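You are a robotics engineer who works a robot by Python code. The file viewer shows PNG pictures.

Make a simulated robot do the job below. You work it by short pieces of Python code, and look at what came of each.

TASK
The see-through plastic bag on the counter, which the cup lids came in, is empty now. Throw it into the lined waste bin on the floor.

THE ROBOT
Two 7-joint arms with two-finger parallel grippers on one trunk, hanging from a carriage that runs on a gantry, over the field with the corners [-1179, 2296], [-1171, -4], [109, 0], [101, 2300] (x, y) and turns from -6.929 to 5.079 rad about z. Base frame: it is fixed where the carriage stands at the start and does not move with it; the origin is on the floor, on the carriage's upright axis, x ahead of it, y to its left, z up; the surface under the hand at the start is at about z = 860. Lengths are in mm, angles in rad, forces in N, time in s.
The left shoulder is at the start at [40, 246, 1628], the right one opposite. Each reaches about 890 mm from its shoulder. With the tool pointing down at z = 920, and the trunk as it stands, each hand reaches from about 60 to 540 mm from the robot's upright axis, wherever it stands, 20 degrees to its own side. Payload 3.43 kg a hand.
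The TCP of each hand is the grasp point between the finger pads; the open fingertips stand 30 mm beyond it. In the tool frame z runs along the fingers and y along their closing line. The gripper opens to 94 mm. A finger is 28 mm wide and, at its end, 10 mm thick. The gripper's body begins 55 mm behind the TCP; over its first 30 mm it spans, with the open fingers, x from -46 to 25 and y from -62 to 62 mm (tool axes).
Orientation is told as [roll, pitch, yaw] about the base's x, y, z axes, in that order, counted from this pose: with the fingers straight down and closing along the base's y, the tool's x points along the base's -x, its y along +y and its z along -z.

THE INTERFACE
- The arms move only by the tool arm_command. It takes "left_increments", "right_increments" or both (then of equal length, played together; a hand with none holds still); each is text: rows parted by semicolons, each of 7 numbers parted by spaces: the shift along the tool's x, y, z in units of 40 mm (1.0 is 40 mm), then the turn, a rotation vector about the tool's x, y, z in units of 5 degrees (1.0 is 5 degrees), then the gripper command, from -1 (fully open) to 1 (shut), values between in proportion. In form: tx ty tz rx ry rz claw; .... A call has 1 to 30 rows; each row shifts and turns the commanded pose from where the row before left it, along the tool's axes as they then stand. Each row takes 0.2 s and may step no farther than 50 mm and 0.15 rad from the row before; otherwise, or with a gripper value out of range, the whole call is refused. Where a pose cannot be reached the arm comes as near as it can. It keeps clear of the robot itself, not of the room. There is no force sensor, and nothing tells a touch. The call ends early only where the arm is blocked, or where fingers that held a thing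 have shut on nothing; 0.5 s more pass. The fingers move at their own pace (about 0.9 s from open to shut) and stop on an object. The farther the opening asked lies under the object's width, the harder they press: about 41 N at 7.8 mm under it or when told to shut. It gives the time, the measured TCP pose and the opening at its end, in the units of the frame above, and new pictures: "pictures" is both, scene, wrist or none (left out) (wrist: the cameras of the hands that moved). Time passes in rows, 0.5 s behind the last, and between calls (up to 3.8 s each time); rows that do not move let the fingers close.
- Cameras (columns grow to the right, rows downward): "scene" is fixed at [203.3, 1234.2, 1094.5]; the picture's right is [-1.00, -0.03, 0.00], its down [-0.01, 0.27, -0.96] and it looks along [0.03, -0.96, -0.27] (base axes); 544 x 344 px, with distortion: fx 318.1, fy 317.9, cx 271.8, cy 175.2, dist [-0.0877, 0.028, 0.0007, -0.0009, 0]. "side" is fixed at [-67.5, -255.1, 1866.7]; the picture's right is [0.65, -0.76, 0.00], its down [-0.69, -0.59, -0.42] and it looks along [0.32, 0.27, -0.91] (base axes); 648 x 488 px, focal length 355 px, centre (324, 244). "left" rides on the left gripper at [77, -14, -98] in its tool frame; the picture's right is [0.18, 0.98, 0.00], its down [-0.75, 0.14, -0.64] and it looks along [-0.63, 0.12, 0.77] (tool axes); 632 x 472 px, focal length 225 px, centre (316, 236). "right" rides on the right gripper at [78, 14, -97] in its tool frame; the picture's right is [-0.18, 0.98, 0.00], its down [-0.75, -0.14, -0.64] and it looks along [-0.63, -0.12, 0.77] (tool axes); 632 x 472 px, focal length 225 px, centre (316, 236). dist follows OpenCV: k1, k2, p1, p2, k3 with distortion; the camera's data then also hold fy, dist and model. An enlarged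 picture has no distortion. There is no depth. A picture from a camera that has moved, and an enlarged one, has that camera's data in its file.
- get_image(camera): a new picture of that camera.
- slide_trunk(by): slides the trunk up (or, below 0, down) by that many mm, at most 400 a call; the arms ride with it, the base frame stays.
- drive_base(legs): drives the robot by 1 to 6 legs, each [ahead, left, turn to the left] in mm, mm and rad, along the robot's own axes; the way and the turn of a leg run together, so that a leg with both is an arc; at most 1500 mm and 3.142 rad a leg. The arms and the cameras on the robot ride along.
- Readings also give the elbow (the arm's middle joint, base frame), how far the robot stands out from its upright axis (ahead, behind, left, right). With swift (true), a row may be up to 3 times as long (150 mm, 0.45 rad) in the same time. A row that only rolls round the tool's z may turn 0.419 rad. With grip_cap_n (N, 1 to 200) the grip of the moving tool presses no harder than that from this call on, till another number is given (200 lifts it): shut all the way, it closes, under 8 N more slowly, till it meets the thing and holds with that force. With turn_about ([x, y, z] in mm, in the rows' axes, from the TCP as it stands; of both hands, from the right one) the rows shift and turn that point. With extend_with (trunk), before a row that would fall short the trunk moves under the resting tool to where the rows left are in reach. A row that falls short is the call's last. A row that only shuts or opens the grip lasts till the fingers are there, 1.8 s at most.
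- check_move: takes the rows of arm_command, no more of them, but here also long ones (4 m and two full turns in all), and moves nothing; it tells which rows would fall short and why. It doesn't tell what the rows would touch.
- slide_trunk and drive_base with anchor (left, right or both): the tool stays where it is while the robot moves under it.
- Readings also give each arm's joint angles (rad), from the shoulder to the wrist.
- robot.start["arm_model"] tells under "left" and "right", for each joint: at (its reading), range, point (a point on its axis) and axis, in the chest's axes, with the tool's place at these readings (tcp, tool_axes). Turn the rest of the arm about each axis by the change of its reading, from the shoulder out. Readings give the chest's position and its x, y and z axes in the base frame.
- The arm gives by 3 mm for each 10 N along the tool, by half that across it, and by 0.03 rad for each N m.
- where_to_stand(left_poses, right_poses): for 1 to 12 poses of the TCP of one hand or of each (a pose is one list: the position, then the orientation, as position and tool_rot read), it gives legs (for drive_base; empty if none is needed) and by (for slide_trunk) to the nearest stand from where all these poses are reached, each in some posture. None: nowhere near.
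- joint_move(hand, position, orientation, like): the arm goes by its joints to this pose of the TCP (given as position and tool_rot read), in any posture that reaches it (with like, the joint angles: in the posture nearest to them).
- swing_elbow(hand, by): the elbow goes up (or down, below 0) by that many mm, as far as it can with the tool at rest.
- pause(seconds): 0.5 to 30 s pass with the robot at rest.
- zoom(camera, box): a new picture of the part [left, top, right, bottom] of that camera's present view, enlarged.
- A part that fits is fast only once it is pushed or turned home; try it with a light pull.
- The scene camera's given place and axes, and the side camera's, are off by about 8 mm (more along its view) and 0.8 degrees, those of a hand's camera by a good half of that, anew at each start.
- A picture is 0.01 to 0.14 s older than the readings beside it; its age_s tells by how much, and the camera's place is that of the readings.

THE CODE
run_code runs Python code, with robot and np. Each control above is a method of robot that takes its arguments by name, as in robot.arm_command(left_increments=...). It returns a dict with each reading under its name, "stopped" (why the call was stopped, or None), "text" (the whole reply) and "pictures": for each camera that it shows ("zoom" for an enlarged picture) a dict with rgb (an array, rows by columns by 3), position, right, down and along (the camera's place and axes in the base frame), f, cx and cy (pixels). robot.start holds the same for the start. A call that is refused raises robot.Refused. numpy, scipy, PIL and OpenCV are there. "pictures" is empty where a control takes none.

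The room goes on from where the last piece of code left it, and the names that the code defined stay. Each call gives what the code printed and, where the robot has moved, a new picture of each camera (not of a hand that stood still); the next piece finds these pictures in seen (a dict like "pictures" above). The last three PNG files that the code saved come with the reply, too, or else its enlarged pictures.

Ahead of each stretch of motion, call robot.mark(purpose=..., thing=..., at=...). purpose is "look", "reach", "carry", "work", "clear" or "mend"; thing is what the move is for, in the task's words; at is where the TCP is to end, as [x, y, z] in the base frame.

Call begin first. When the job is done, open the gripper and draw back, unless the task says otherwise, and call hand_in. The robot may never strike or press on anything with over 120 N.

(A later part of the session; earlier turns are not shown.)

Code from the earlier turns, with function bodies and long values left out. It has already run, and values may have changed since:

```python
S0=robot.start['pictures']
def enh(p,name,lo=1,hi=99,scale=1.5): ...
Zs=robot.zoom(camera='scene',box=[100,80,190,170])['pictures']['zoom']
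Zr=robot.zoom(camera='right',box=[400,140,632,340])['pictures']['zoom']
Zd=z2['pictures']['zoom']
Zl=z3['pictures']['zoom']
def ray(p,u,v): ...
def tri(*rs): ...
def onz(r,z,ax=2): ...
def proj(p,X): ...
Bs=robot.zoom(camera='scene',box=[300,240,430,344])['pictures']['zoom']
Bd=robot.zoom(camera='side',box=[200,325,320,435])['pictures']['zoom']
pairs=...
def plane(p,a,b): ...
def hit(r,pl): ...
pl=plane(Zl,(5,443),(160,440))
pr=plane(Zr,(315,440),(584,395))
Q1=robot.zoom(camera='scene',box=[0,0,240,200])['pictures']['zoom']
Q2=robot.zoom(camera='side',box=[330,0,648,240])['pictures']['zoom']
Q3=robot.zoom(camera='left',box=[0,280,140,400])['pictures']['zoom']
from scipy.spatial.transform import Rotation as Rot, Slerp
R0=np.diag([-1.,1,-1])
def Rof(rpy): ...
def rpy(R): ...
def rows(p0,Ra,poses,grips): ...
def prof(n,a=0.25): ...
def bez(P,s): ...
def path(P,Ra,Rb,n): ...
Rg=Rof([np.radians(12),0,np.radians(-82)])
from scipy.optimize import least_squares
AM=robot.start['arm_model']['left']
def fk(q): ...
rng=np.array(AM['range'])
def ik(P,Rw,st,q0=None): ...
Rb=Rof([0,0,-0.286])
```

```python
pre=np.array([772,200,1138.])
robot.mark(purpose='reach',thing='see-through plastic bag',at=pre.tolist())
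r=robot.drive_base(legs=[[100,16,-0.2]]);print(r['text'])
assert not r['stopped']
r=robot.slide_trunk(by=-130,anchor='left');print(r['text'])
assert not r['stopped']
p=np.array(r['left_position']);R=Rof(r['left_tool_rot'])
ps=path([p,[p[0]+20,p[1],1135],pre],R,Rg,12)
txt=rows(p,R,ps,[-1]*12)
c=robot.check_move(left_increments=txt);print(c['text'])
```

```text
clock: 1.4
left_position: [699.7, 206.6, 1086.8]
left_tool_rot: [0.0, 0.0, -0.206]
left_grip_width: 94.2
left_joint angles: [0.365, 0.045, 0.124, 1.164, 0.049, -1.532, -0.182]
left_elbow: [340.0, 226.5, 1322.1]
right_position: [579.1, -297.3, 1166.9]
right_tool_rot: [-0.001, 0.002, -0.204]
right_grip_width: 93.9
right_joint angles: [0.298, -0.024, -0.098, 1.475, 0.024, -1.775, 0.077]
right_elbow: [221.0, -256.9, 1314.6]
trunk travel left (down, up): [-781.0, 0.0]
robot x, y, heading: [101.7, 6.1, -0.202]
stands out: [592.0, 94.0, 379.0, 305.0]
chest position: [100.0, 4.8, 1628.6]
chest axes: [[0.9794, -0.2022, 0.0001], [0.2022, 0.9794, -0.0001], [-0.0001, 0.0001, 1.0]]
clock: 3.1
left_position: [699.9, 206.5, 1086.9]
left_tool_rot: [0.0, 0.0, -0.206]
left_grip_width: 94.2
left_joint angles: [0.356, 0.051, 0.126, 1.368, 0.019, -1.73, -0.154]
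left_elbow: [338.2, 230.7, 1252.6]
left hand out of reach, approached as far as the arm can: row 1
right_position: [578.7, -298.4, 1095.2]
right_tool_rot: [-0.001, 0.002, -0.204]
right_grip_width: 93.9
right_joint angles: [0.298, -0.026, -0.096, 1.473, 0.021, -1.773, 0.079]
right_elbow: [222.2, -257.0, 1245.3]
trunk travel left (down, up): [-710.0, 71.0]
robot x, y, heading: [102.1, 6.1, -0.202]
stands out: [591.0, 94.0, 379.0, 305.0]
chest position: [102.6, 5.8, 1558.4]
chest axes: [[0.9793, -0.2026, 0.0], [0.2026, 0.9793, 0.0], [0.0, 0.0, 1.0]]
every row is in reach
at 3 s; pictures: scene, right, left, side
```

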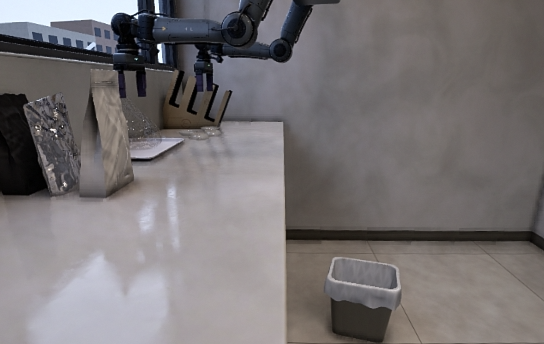

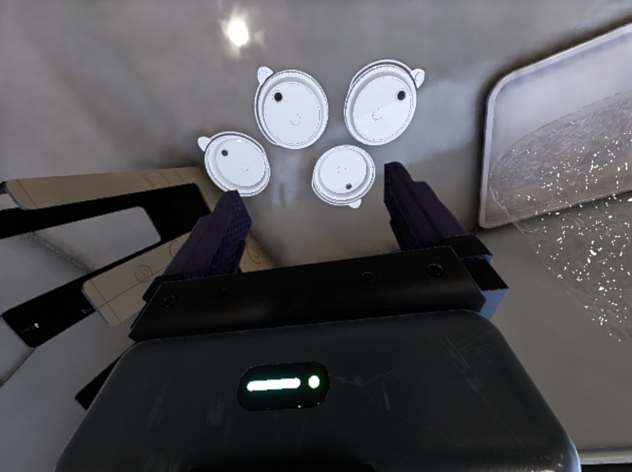

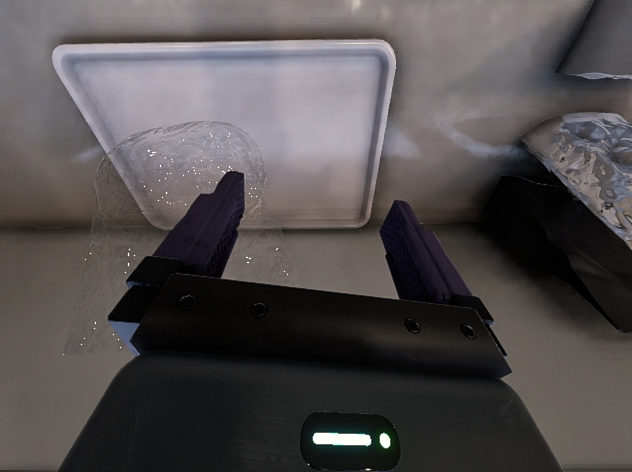

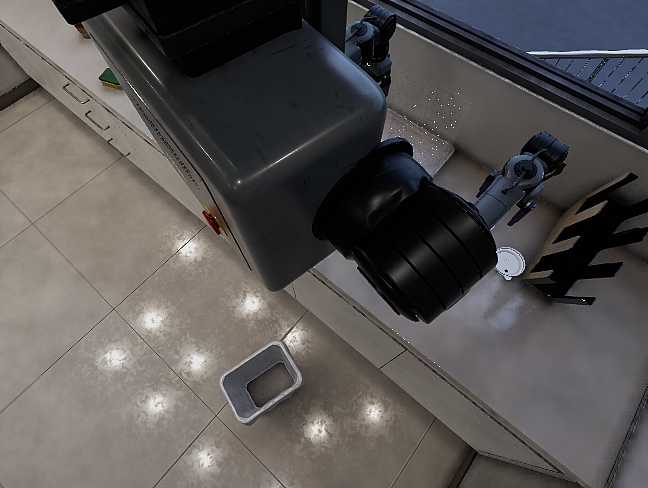

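```python
S1=dict(seen)
L1=robot.zoom(camera='left',box=[40,100,340,380])['pictures']['zoom']
R1=robot.zoom(camera='right',box=[440,170,632,370])['pictures']['zoom']
enh(L1,'a.png',lo=30,scale=2);enh(R1,'b.png',lo=30,scale=2)
print(tri(ray(S1['left'],63,355),ray(Zd,501.5,162.5)))
for u,v in [(0,226),(100,226),(450,223)]: print('wall foot',onz(ray(S1['left'],u,v),860))
G=np.array([797,85,1050.])
ps2=ps+path([pre,[790,150,1090],G],Rg,Rg,8)
print(robot.check_move(left_increments=rows(p,R,ps2,[-1]*20))['text'])
print(ik(G,Rg,(102,6,-.203,-70)))
```

```text
(array([ 850.3,  -46.1, 1090.4]), [1.4, 1.4])
wall foot [ 858.5 -369.3  860. ]
wall foot [ 861.7 -188.1  860. ]
wall foot [866.3 443.7 860. ]
every row is in reach
(array([ 0.7 ,  0.06, -0.23,  0.75, -0.3 , -1.23, -0.78]), 0.0, array([ 431.,  204., 1319.]))
at 3 s; pictures: scene, side, a.png, b.png
```

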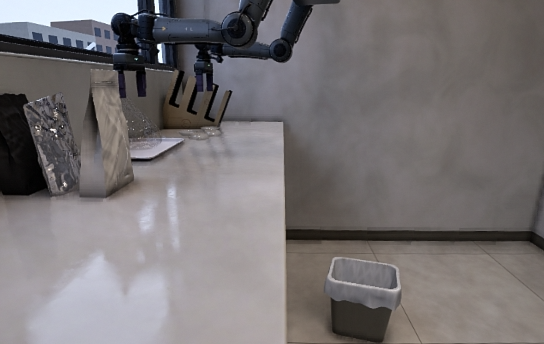

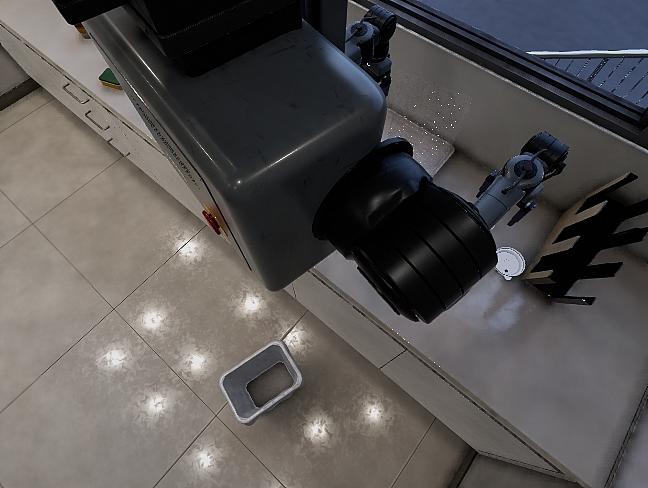

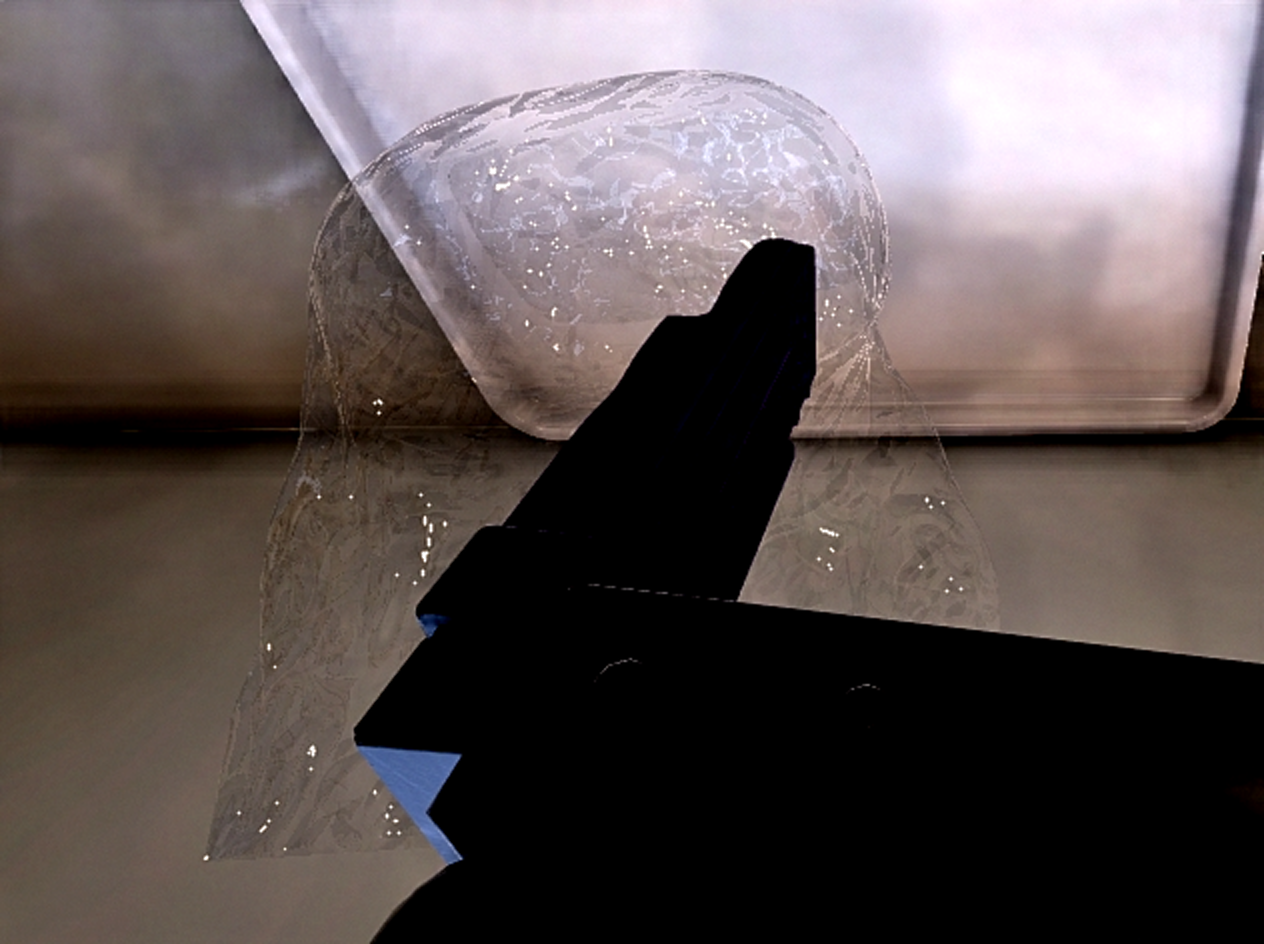

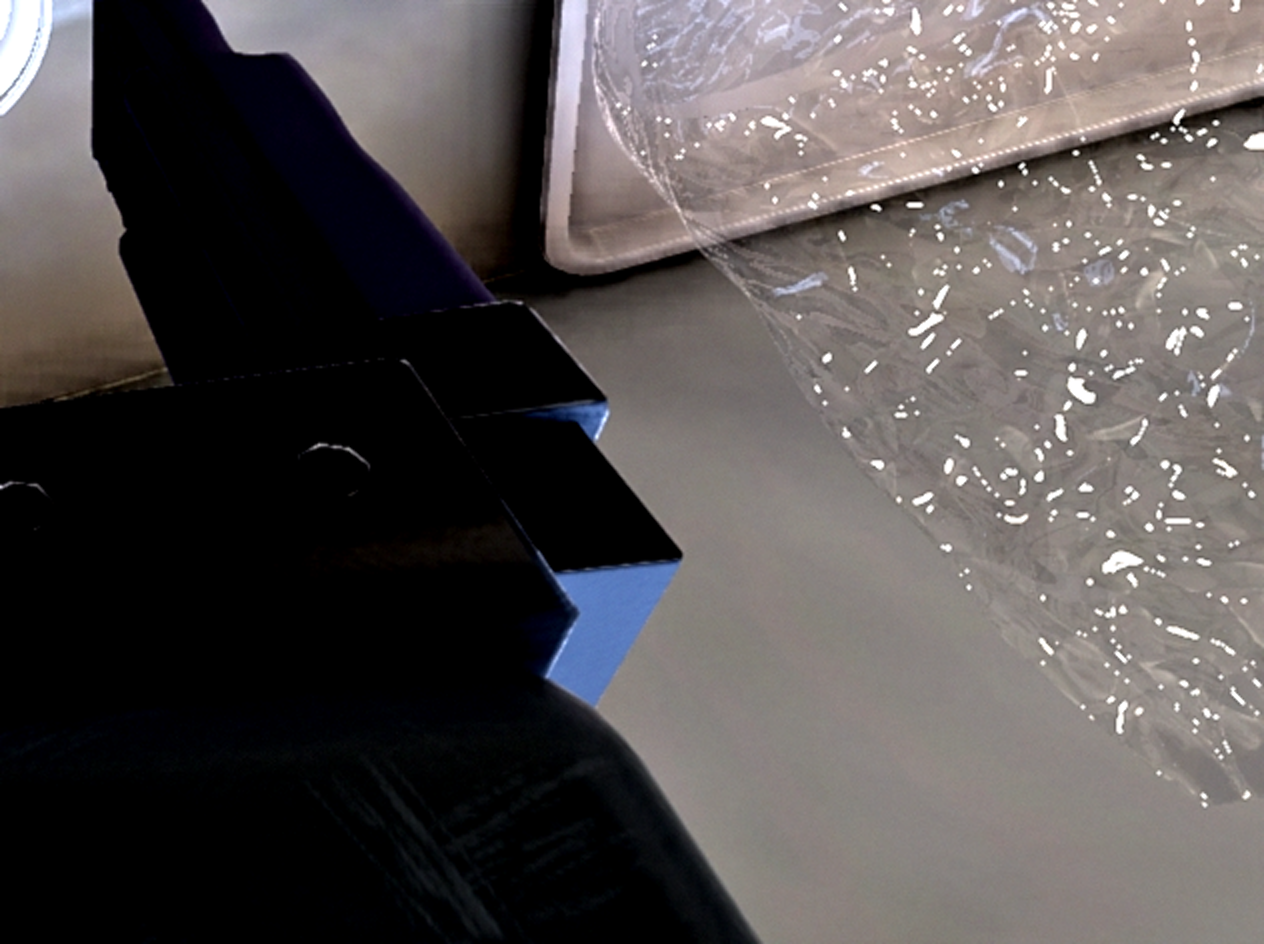

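```python
print(tri(ray(L1,103,429),ray(R1,602,403),ray(Zd,501.5,162.5)))
robot.mark(purpose='reach',thing='see-through plastic bag',at=pre.tolist())
r=robot.arm_command(left_increments=txt,pictures='wrist');print(r['text'])
L2f=r['pictures']['left']
L2=robot.zoom(camera='left',box=[200,80,500,320])['pictures']['zoom']
D2=robot.zoom(camera='side',box=[340,20,500,180])['pictures']['zoom']
C2=robot.zoom(camera='scene',box=[70,30,190,160])['pictures']['zoom']
enh(L2,'a.png',lo=20,scale=2);enh(D2,'b.png',lo=10,scale=2);enh(C2,'c.png',scale=2)
```

```text
(array([ 856.9,  -50.6, 1083.3]), [4.0, 6.9, 7.0])
clock: 5.9
left_position: [771.5, 199.7, 1138.9]
left_tool_rot: [0.212, -0.001, -1.427]
left_grip_width: 94.2
left_joint angles: [0.503, 0.11, 0.148, 1.281, -0.522, -1.588, -0.883]
left_elbow: [384.8, 242.5, 1280.3]
right_position: [578.4, -298.4, 1094.8]
right_tool_rot: [-0.001, 0.002, -0.204]
right_grip_width: 93.9
right_joint angles: [0.298, -0.024, -0.096, 1.473, 0.021, -1.773, 0.079]
right_elbow: [221.2, -260.8, 1243.0]
left joints allow a turn about the tool's z of: [3.491, -6.283]
trunk travel left (down, up): [-710.0, 71.0]
robot x, y, heading: [102.1, 6.1, -0.202]
stands out: [680.0, 94.0, 413.0, 305.0]
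chest position: [102.5, 5.8, 1558.4]
chest axes: [[0.9793, -0.2026, -0.0001], [0.2026, 0.9793, 0.0], [0.0001, 0.0, 1.0]]
at 6 s; pictures: scene, left, side, a.png, b.png, c.png
```

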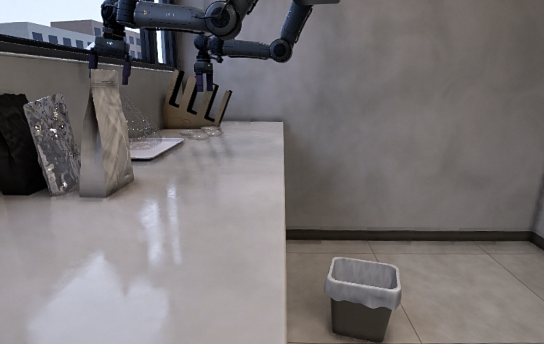

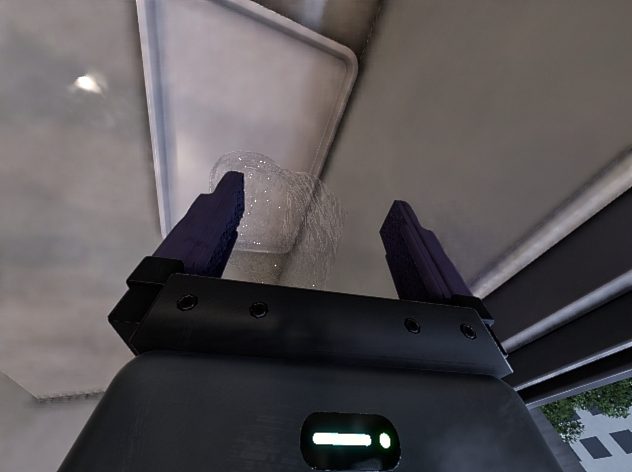

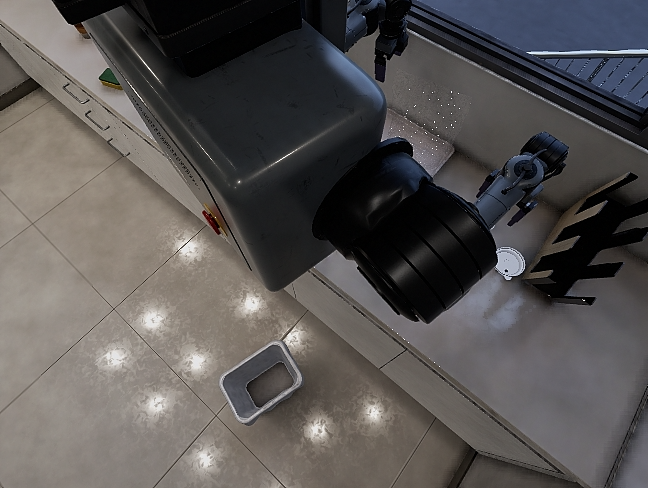

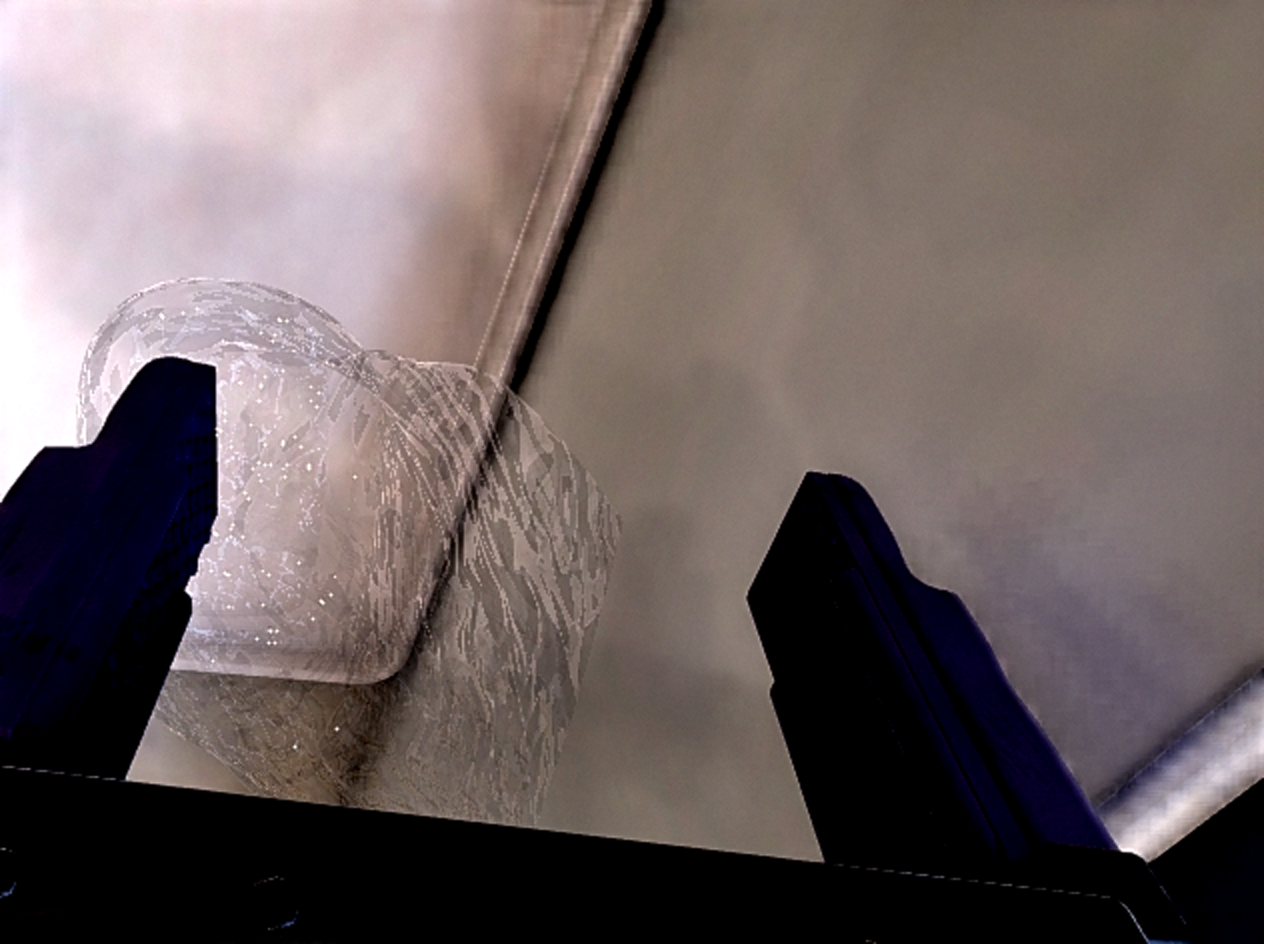

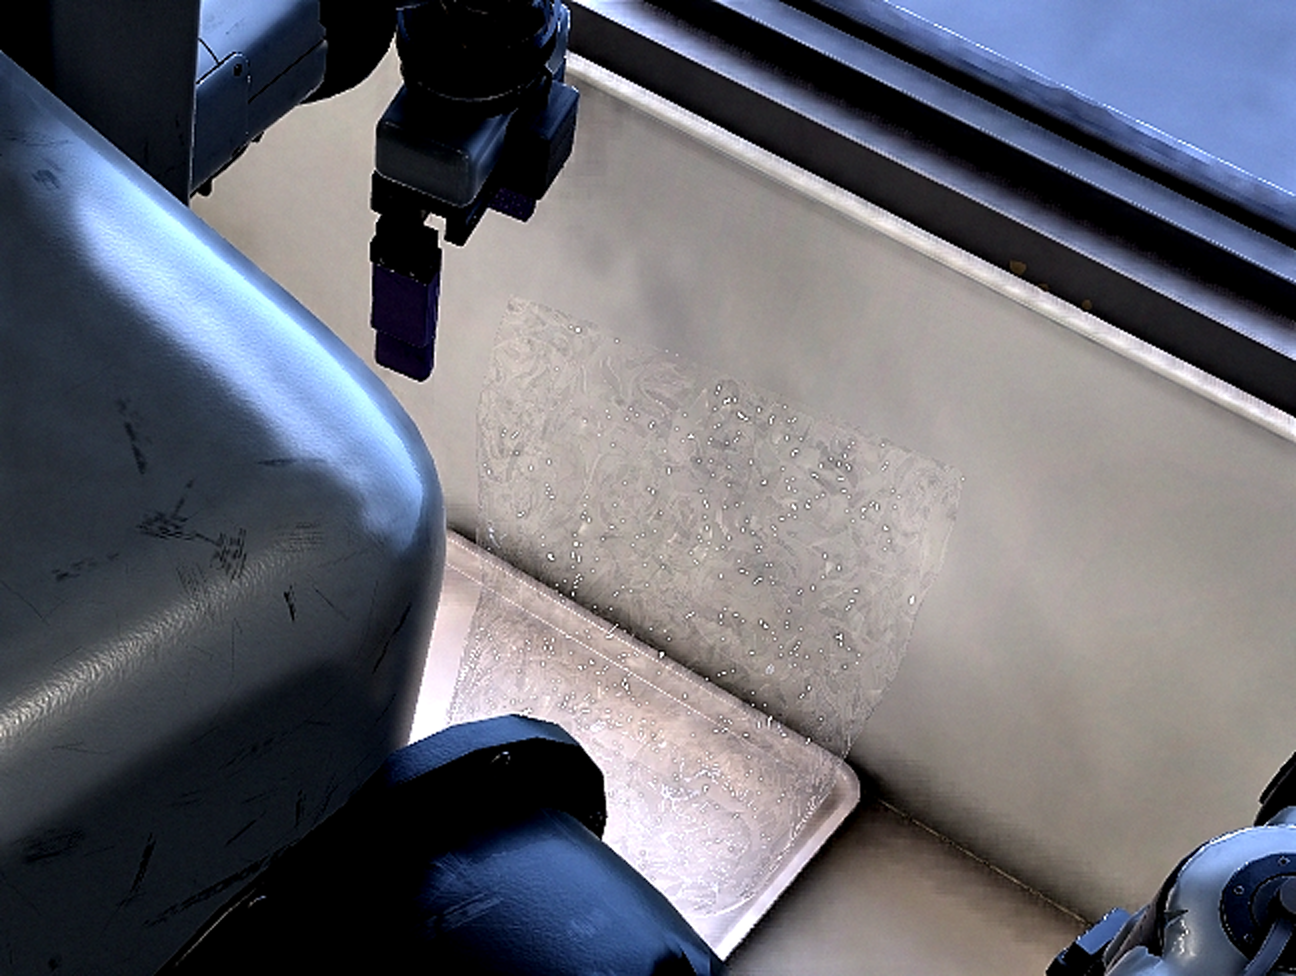

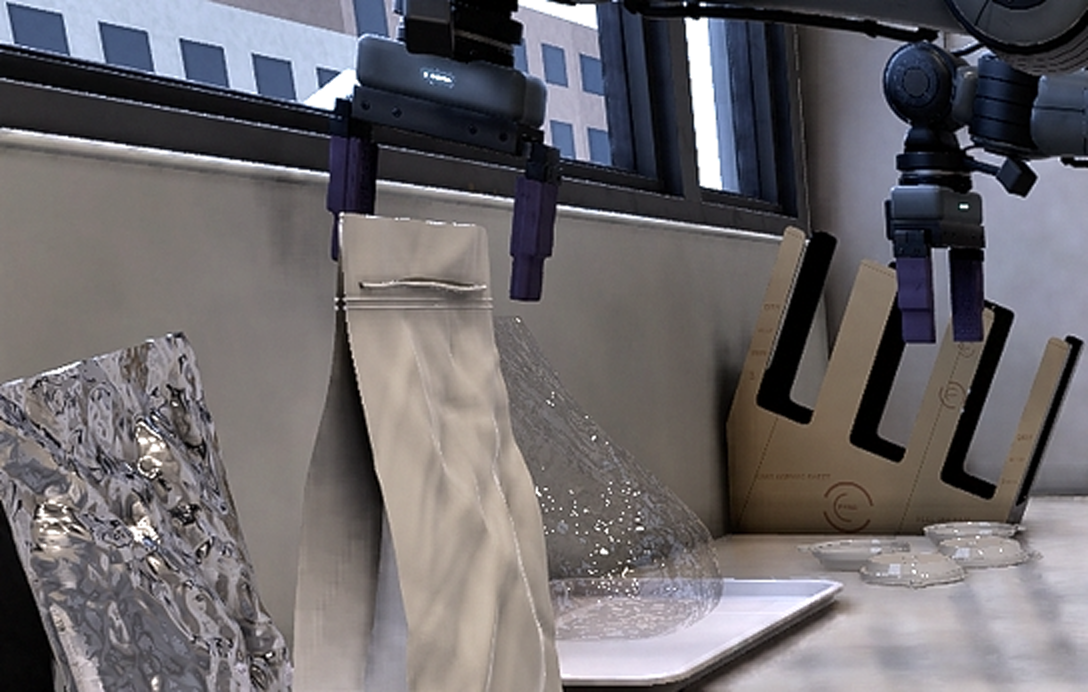

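```python
print('near corner',tri(ray(L2,311,260),ray(Zd,246,65.5)),tri(ray(L2,311,260),ray(Zr,584,395)),hit(ray(L2,311,260),pl))
for u,v in [(311,260),(298,315),(284,365),(268,410)]: print(hit(ray(L2,u,v),pl),onz(ray(L2,u,v),1080))
for u,v in [(332,2),(258,195),(172,400)]: print('wall foot',onz(ray(L2,u,v),860))
# sill line: intersect the hand camera's plane with side / scene rays
ps_=plane(L2f,(632,160),(480,292))
for u,v in [(290,33),(648,214)]: print('sill',hit(ray(D2,u,v),ps_))
for u,v in [(0,67),(350,112)]: print('sill',hit(ray(C2,u,v),ps_))
p=np.array(r['left_position']);R=Rof(r['left_tool_rot'])
for nm,cam in (('L2',L2),('D2',D2),('C2',C2)):
    print(nm,[ (2*proj(cam,p+R@np.array(t))).round(0) for t in ([14,-47,30],[14,-57,30],[-14,-57,30],[14,47,30],[-14,47,30],[14,57,30])])
```

```text
near corner (array([ 812.2,  189.2, 1090.1]), [3.2, 3.2]) (array([ 817.7,  184.1, 1080.7]), [3.6, 3.6]) [ 820.3  182.7 1083. ]
[ 820.3  182.7 1083. ] [ 822.1  180.9 1080. ]
[ 827.5  151.1 1083.1] [ 829.6  148.6 1080. ]
[ 834.1  116.1 1083.7] [ 836.7  112.2 1080. ]
[ 838.4   78.6 1085.2] [ 842.4   71.7 1080. ]
wall foot [877.4 267.6 860. ]
wall foot [875.5 108.1 860. ]
wall foot [ 861.9 -205.1  860. ]
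sill [ 854.9  203.6 1181.7]
sill [ 826.8 -172.7 1205.9]
sill [ 839.2  433.3 1180.1]
sill [ 888.6 -580.7 1195. ]
L2 [array([202., 362.]), array([133., 350.]), array([146., 506.]), array([790., 462.]), array([730., 593.]), array([847., 472.])]
D2 [array([393., 347.]), array([383., 363.]), array([433., 384.]), array([486., 204.]), array([536., 224.]), array([496., 189.])]
C2 [array([487., 312.]), array([504., 315.]), array([519., 315.]), array([326., 278.]), array([346., 279.]), array([309., 275.])]
at 6 s; pictures: none, as the robot has not moved
```

```python
G=np.array([792,88,1053.])
robot.mark(purpose='reach',thing='see-through plastic bag',at=G.tolist())
ps=path([p,[789,160,1085],G],R,Rg,9)
for q,_ in ps: print(q.round(0))
r=robot.arm_command(left_increments=rows(p,R,ps,[-1]*9),pictures='wrist');print(r['text'])
L3=robot.zoom(camera='left',box=[170,40,530,330])['pictures']['zoom']
D3=robot.zoom(camera='side',box=[340,20,500,180])['pictures']['zoom']
C3=robot.zoom(camera='scene',box=[70,30,190,160])['pictures']['zoom']
enh(L3,'a.png',lo=20,scale=2);enh(D3,'b.png',lo=10,scale=2);enh(C3,'c.png',scale=2)
```

```text
[ 773.  197. 1135.]
[ 776.  189. 1125.]
[ 780.  175. 1111.]
[ 784.  160. 1097.]
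[ 787.  144. 1084.]
[ 789.  126. 1073.]
[ 791.  106. 1062.]
[ 792.   93. 1055.]
[ 792.   88. 1053.]
clock: 8.2
left_position: [791.7, 88.3, 1052.0]
left_tool_rot: [0.211, -0.001, -1.433]
left_grip_width: 94.2
left_joint angles: [0.668, 0.068, -0.218, 0.815, -0.302, -1.264, -0.784]
left_elbow: [423.6, 209.3, 1308.9]
right_position: [578.6, -298.3, 1094.8]
right_tool_rot: [-0.001, 0.002, -0.204]
right_grip_width: 93.9
right_joint angles: [0.298, -0.024, -0.096, 1.473, 0.021, -1.773, 0.079]
right_elbow: [221.2, -260.8, 1243.0]
left joints allow a turn about the tool's z of: [4.363, -6.283]
trunk travel left (down, up): [-710.0, 71.0]
robot x, y, heading: [102.1, 6.1, -0.202]
stands out: [722.0, 94.0, 324.0, 305.0]
chest position: [102.6, 5.8, 1558.4]
chest axes: [[0.9793, -0.2025, 0.0], [0.2025, 0.9793, 0.0], [0.0, 0.0, 1.0]]
at 8 s; pictures: scene, left, side, a.png, b.png, c.png
```

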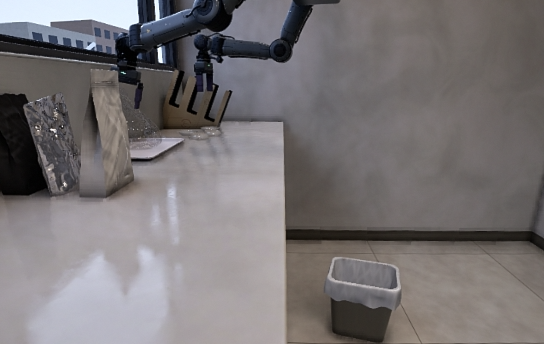

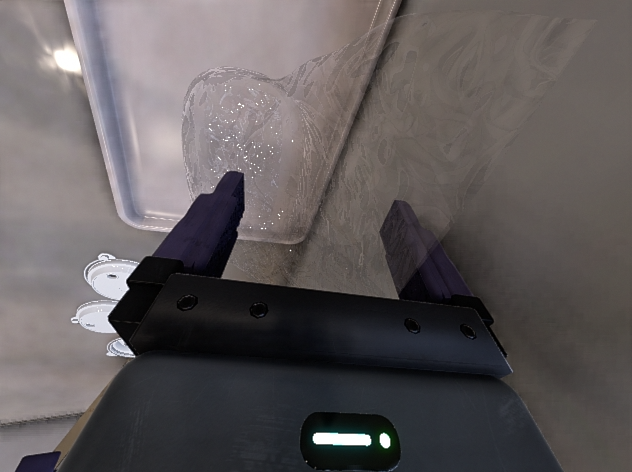

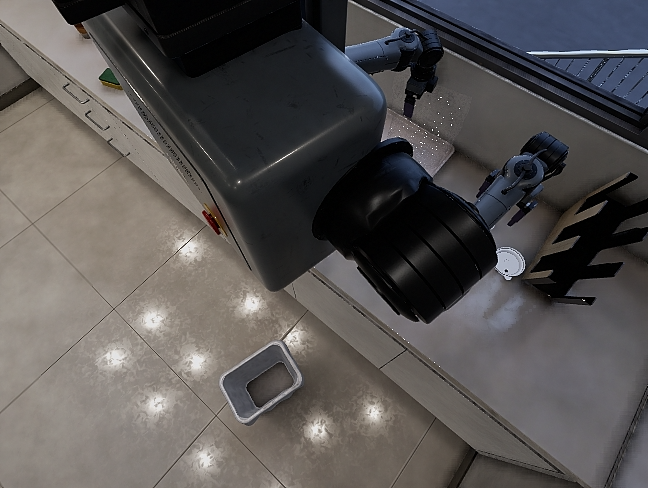

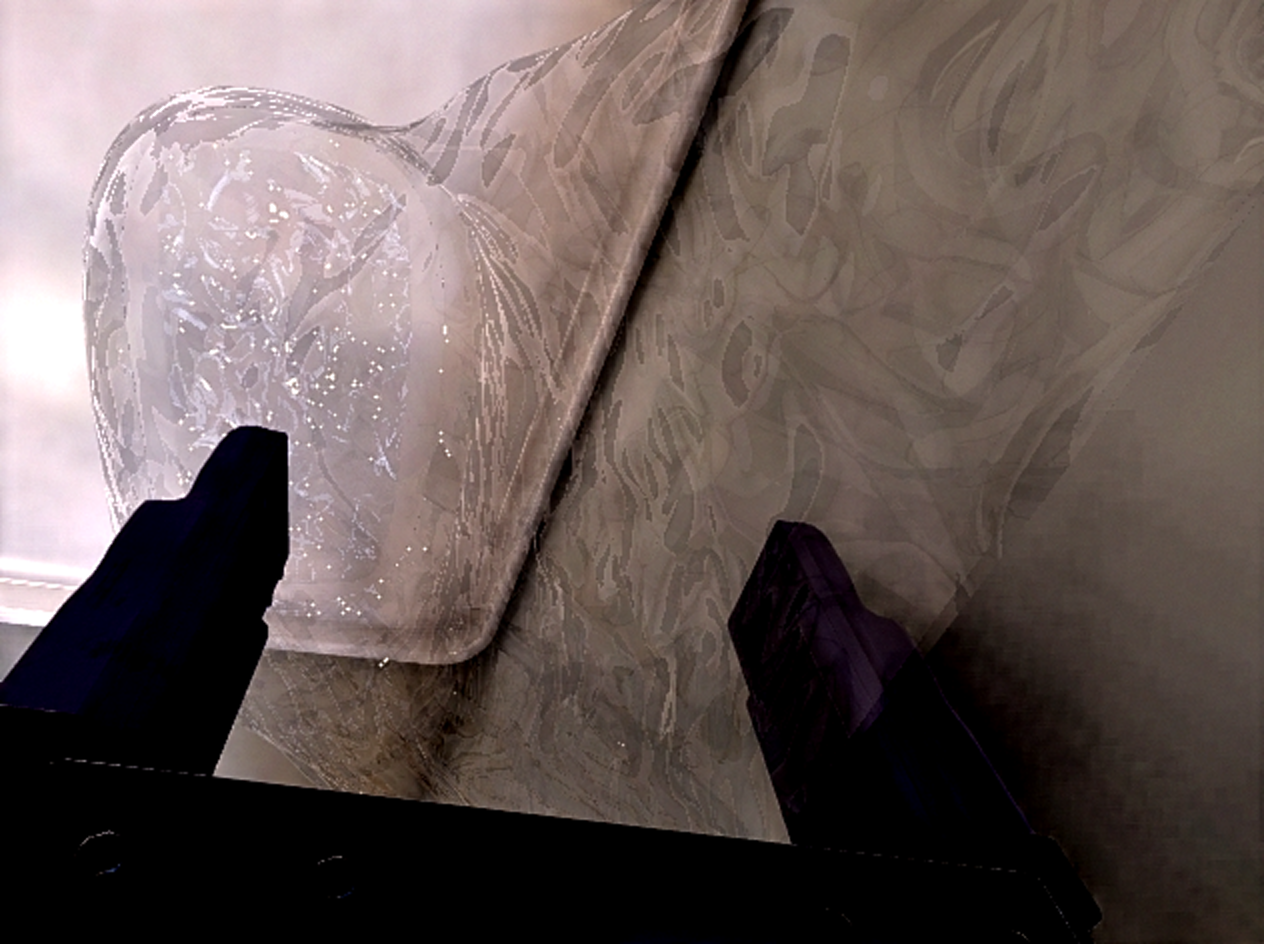

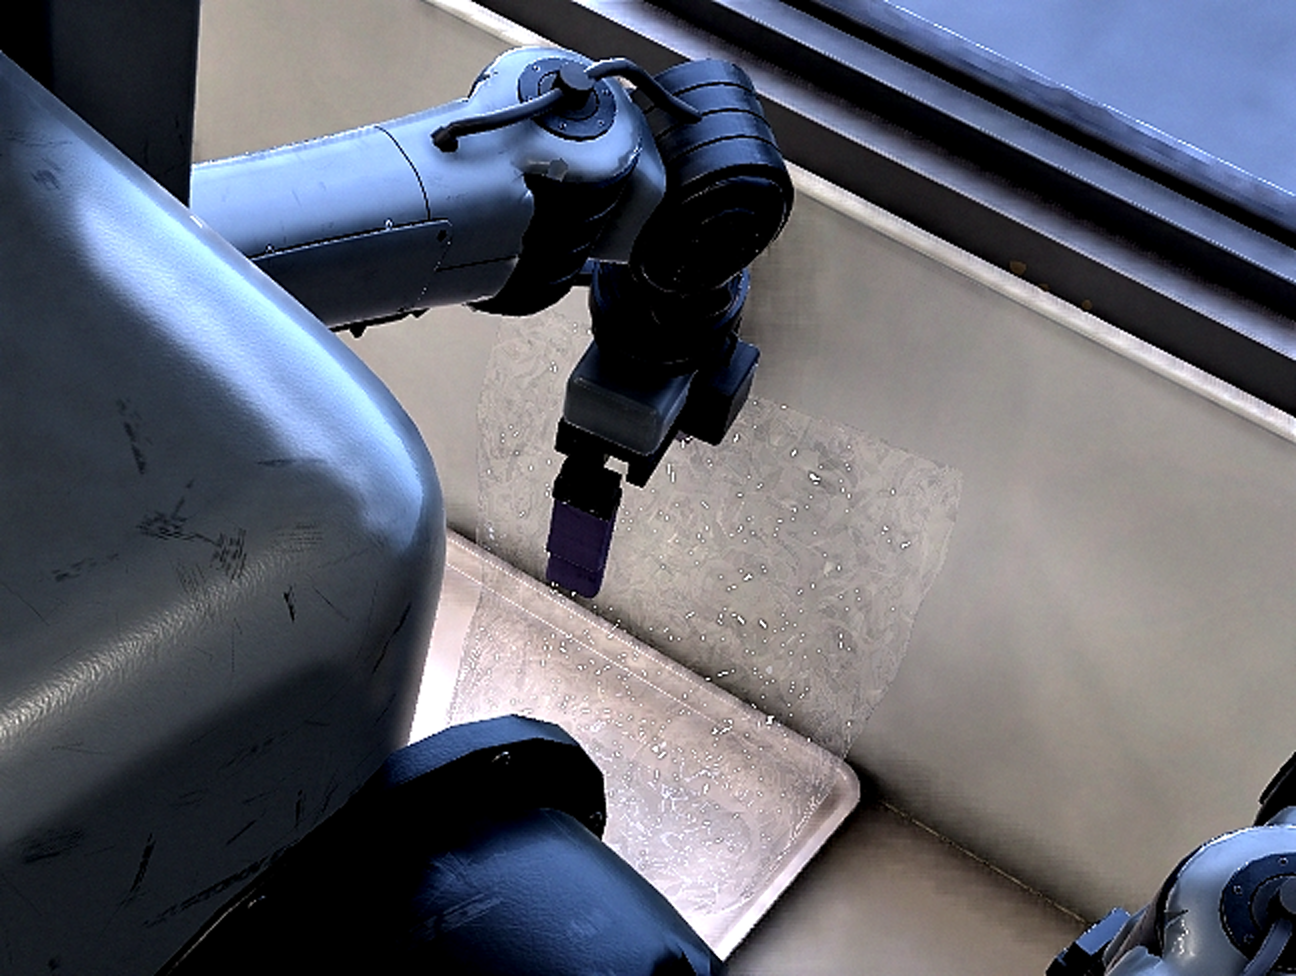

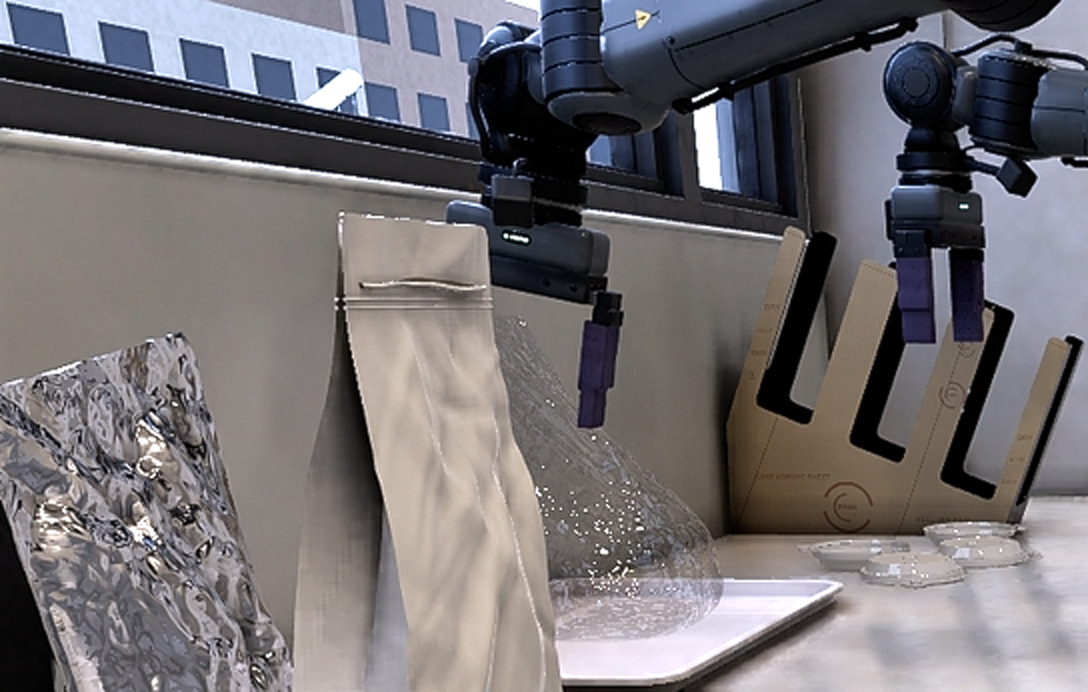

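```python
p=np.array(r['left_position']);R=Rof(r['left_tool_rot'])
G2=np.array([780,86,1053.]);Rg2=Rof([np.radians(5),0,np.radians(-82)])
robot.mark(purpose='reach',thing='see-through plastic bag',at=G2.tolist())
ps=[(p,R)]+path([p,G2],R,Rg2,5)
txt=rows(p,R,ps[1:]+[ps[-1]],[1]*6)
print(robot.check_move(left_increments=txt)['text'])
r=robot.arm_command(left_increments=txt,pictures='wrist');print(r['text'])
D4=robot.zoom(camera='side',box=[340,20,500,180])['pictures']['zoom']
C4=robot.zoom(camera='scene',box=[70,30,190,160])['pictures']['zoom']
enh(r['pictures']['left'],'a.png',lo=20,scale=2);enh(D4,'b.png',lo=10,scale=2);enh(C4,'c.png',scale=2)
```

```text
every row is in reach
clock: 9.5
left_position: [780.1, 85.2, 1053.9]
left_tool_rot: [0.085, 0.006, -1.435]
left_grip_width: 6.2
left_joint angles: [0.717, 0.035, -0.134, 0.731, -0.346, -1.351, -0.806]
left_elbow: [436.0, 196.3, 1323.2]
right_position: [578.5, -298.3, 1094.8]
right_tool_rot: [-0.001, 0.002, -0.204]
right_grip_width: 93.9
right_joint angles: [0.298, -0.024, -0.096, 1.473, 0.021, -1.773, 0.079]
right_elbow: [221.2, -260.8, 1243.0]
left joints allow a turn about the tool's z of: [2.967, -5.236]
trunk travel left (down, up): [-710.0, 71.0]
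robot x, y, heading: [102.1, 6.1, -0.202]
stands out: [697.0, 94.0, 309.0, 305.0]
chest position: [102.5, 5.8, 1558.4]
chest axes: [[0.9793, -0.2025, -0.0001], [0.2025, 0.9793, 0.0], [0.0001, -0.0001, 1.0]]
at 10 s; pictures: scene, left, side, a.png, b.png, c.png
```

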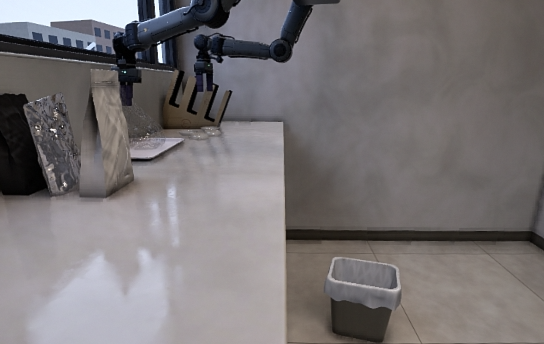

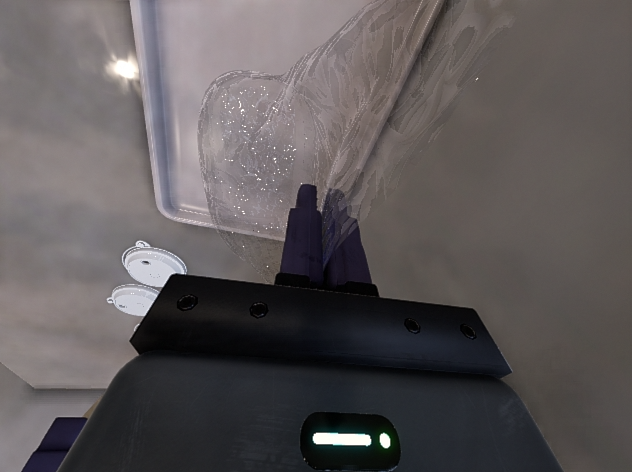

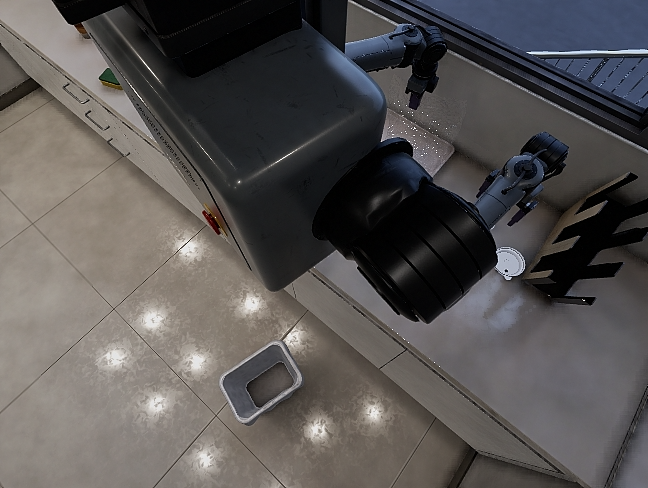

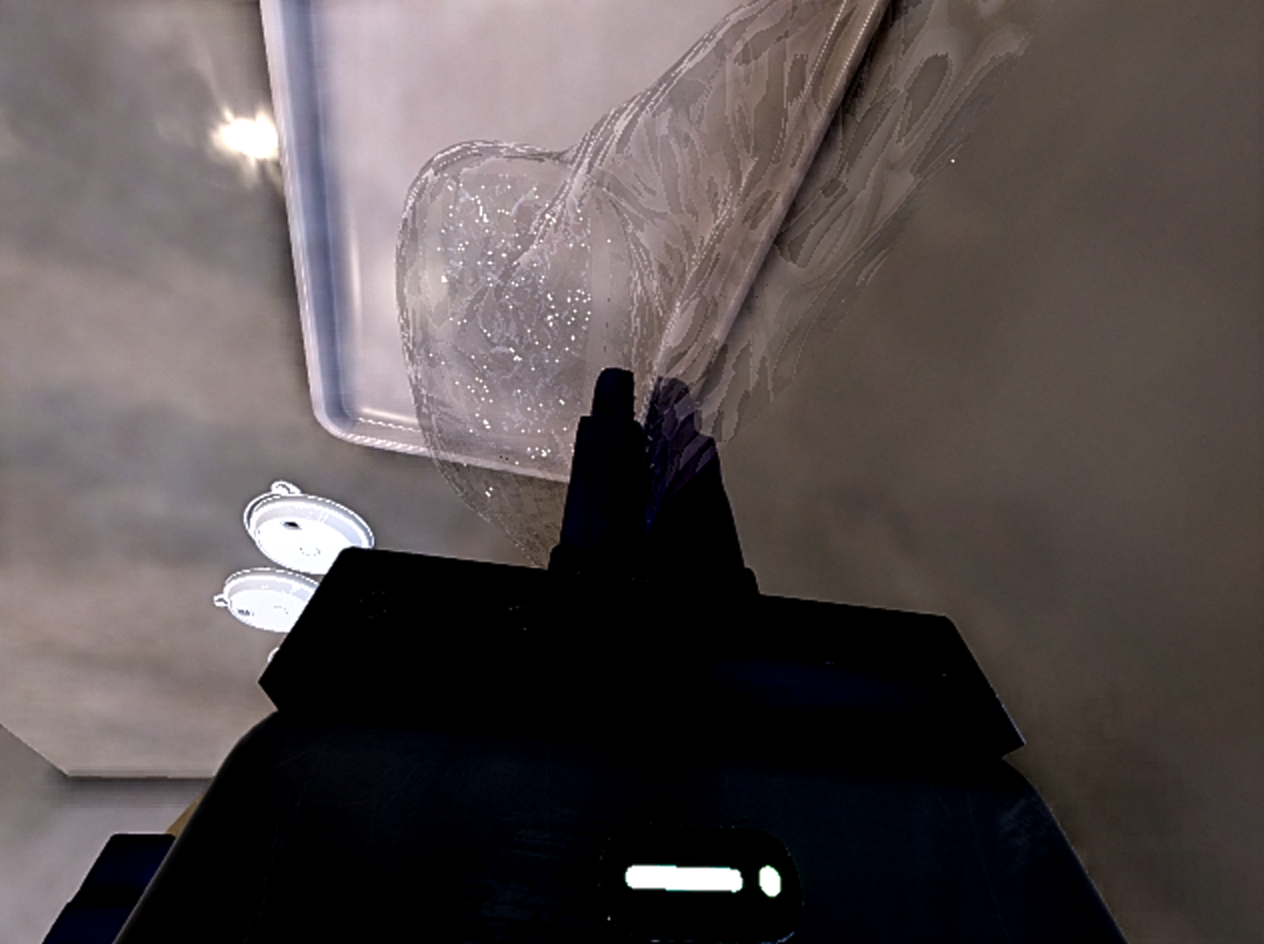

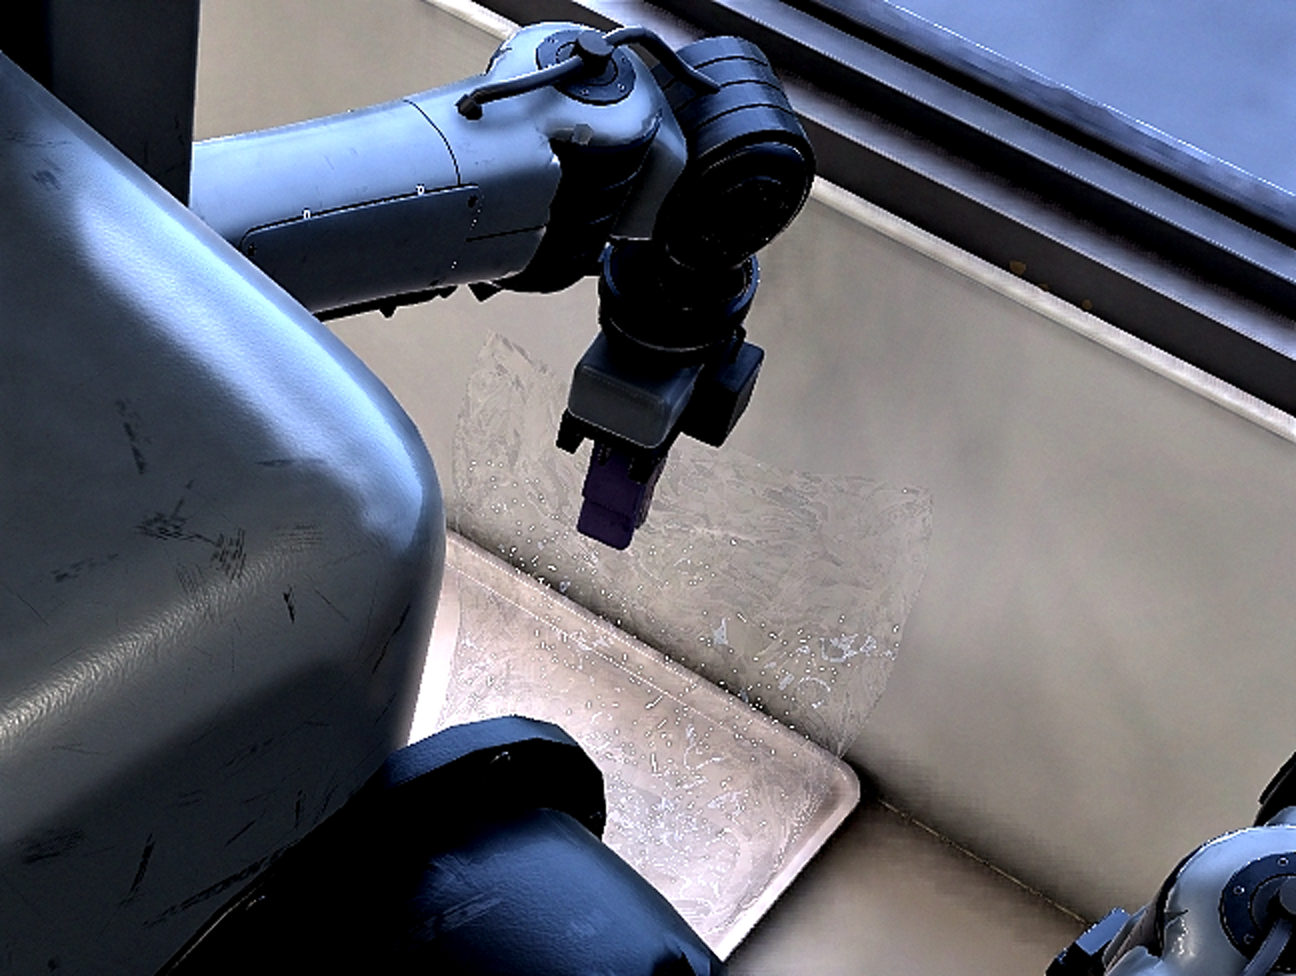

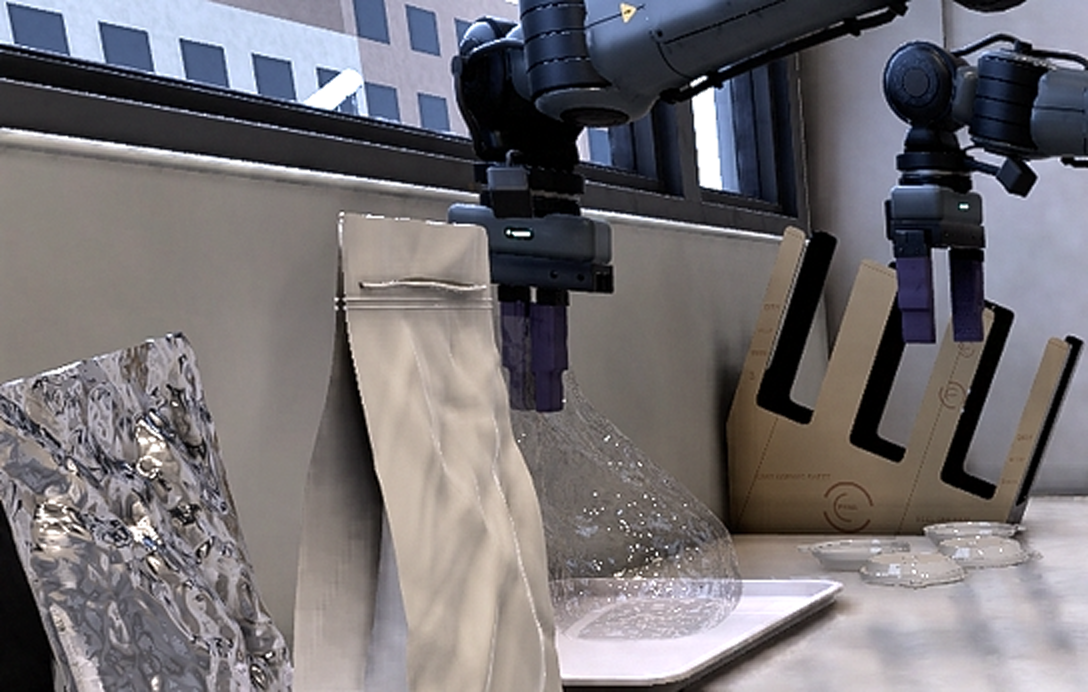

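```python
p=np.array(r['left_position']);R=Rof(r['left_tool_rot'])
T=np.array([570,30,1120.]);Rb=Rof([0,0,-0.286])
robot.mark(purpose='carry',thing='see-through plastic bag',at=T.tolist())
n=16;sl=Slerp([0,1],Rot.from_matrix([R,Rb]))
ps=[(bez([p,[765,84,1130],T],s),sl(min(1,s**1.5)).as_matrix()) for s in prof(n)]
txt=rows(p,R,ps,[1]*n)
c=robot.check_move(left_increments=txt)['text'];print(c)
assert 'every row' in c
r=robot.arm_command(left_increments=txt,pictures='wrist');print(r['text'])
L5=r['pictures']['left']
R5=robot.get_image(camera='right')['pictures']['right']
C5=robot.zoom(camera='scene',box=[110,30,250,170])['pictures']['zoom']
enh(L5,'a.png',lo=20,scale=2);enh(R5,'b.png',lo=10,scale=2);enh(C5,'c.png',scale=2)
```

```text
every row is in reach
clock: 15.1
left_position: [571.5, 30.3, 1120.4]
left_tool_rot: [-0.002, 0.002, -0.286]
left_grip_width: 6.2
left_joint angles: [1.204, 0.466, -1.587, 1.574, -1.384, -0.323, 2.571]
left_elbow: [506.3, 301.6, 1439.7]
right_position: [578.8, -298.1, 1094.9]
right_tool_rot: [-0.001, 0.002, -0.204]
right_grip_width: 93.9
right_joint angles: [0.298, -0.026, -0.096, 1.473, 0.021, -1.773, 0.079]
right_elbow: [221.2, -260.8, 1243.0]
left joints allow a turn about the tool's z of: [5.934, -0.349]
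trunk travel left (down, up): [-710.0, 71.0]
robot x, y, heading: [102.1, 6.1, -0.202]
stands out: [574.0, 94.0, 438.0, 305.0]
chest position: [102.6, 5.8, 1558.1]
chest axes: [[0.9793, -0.2025, 0.0001], [0.2025, 0.9793, 0.0], [-0.0001, 0.0, 1.0]]
at 15 s; pictures: scene, left, side, a.png, b.png, c.png
```

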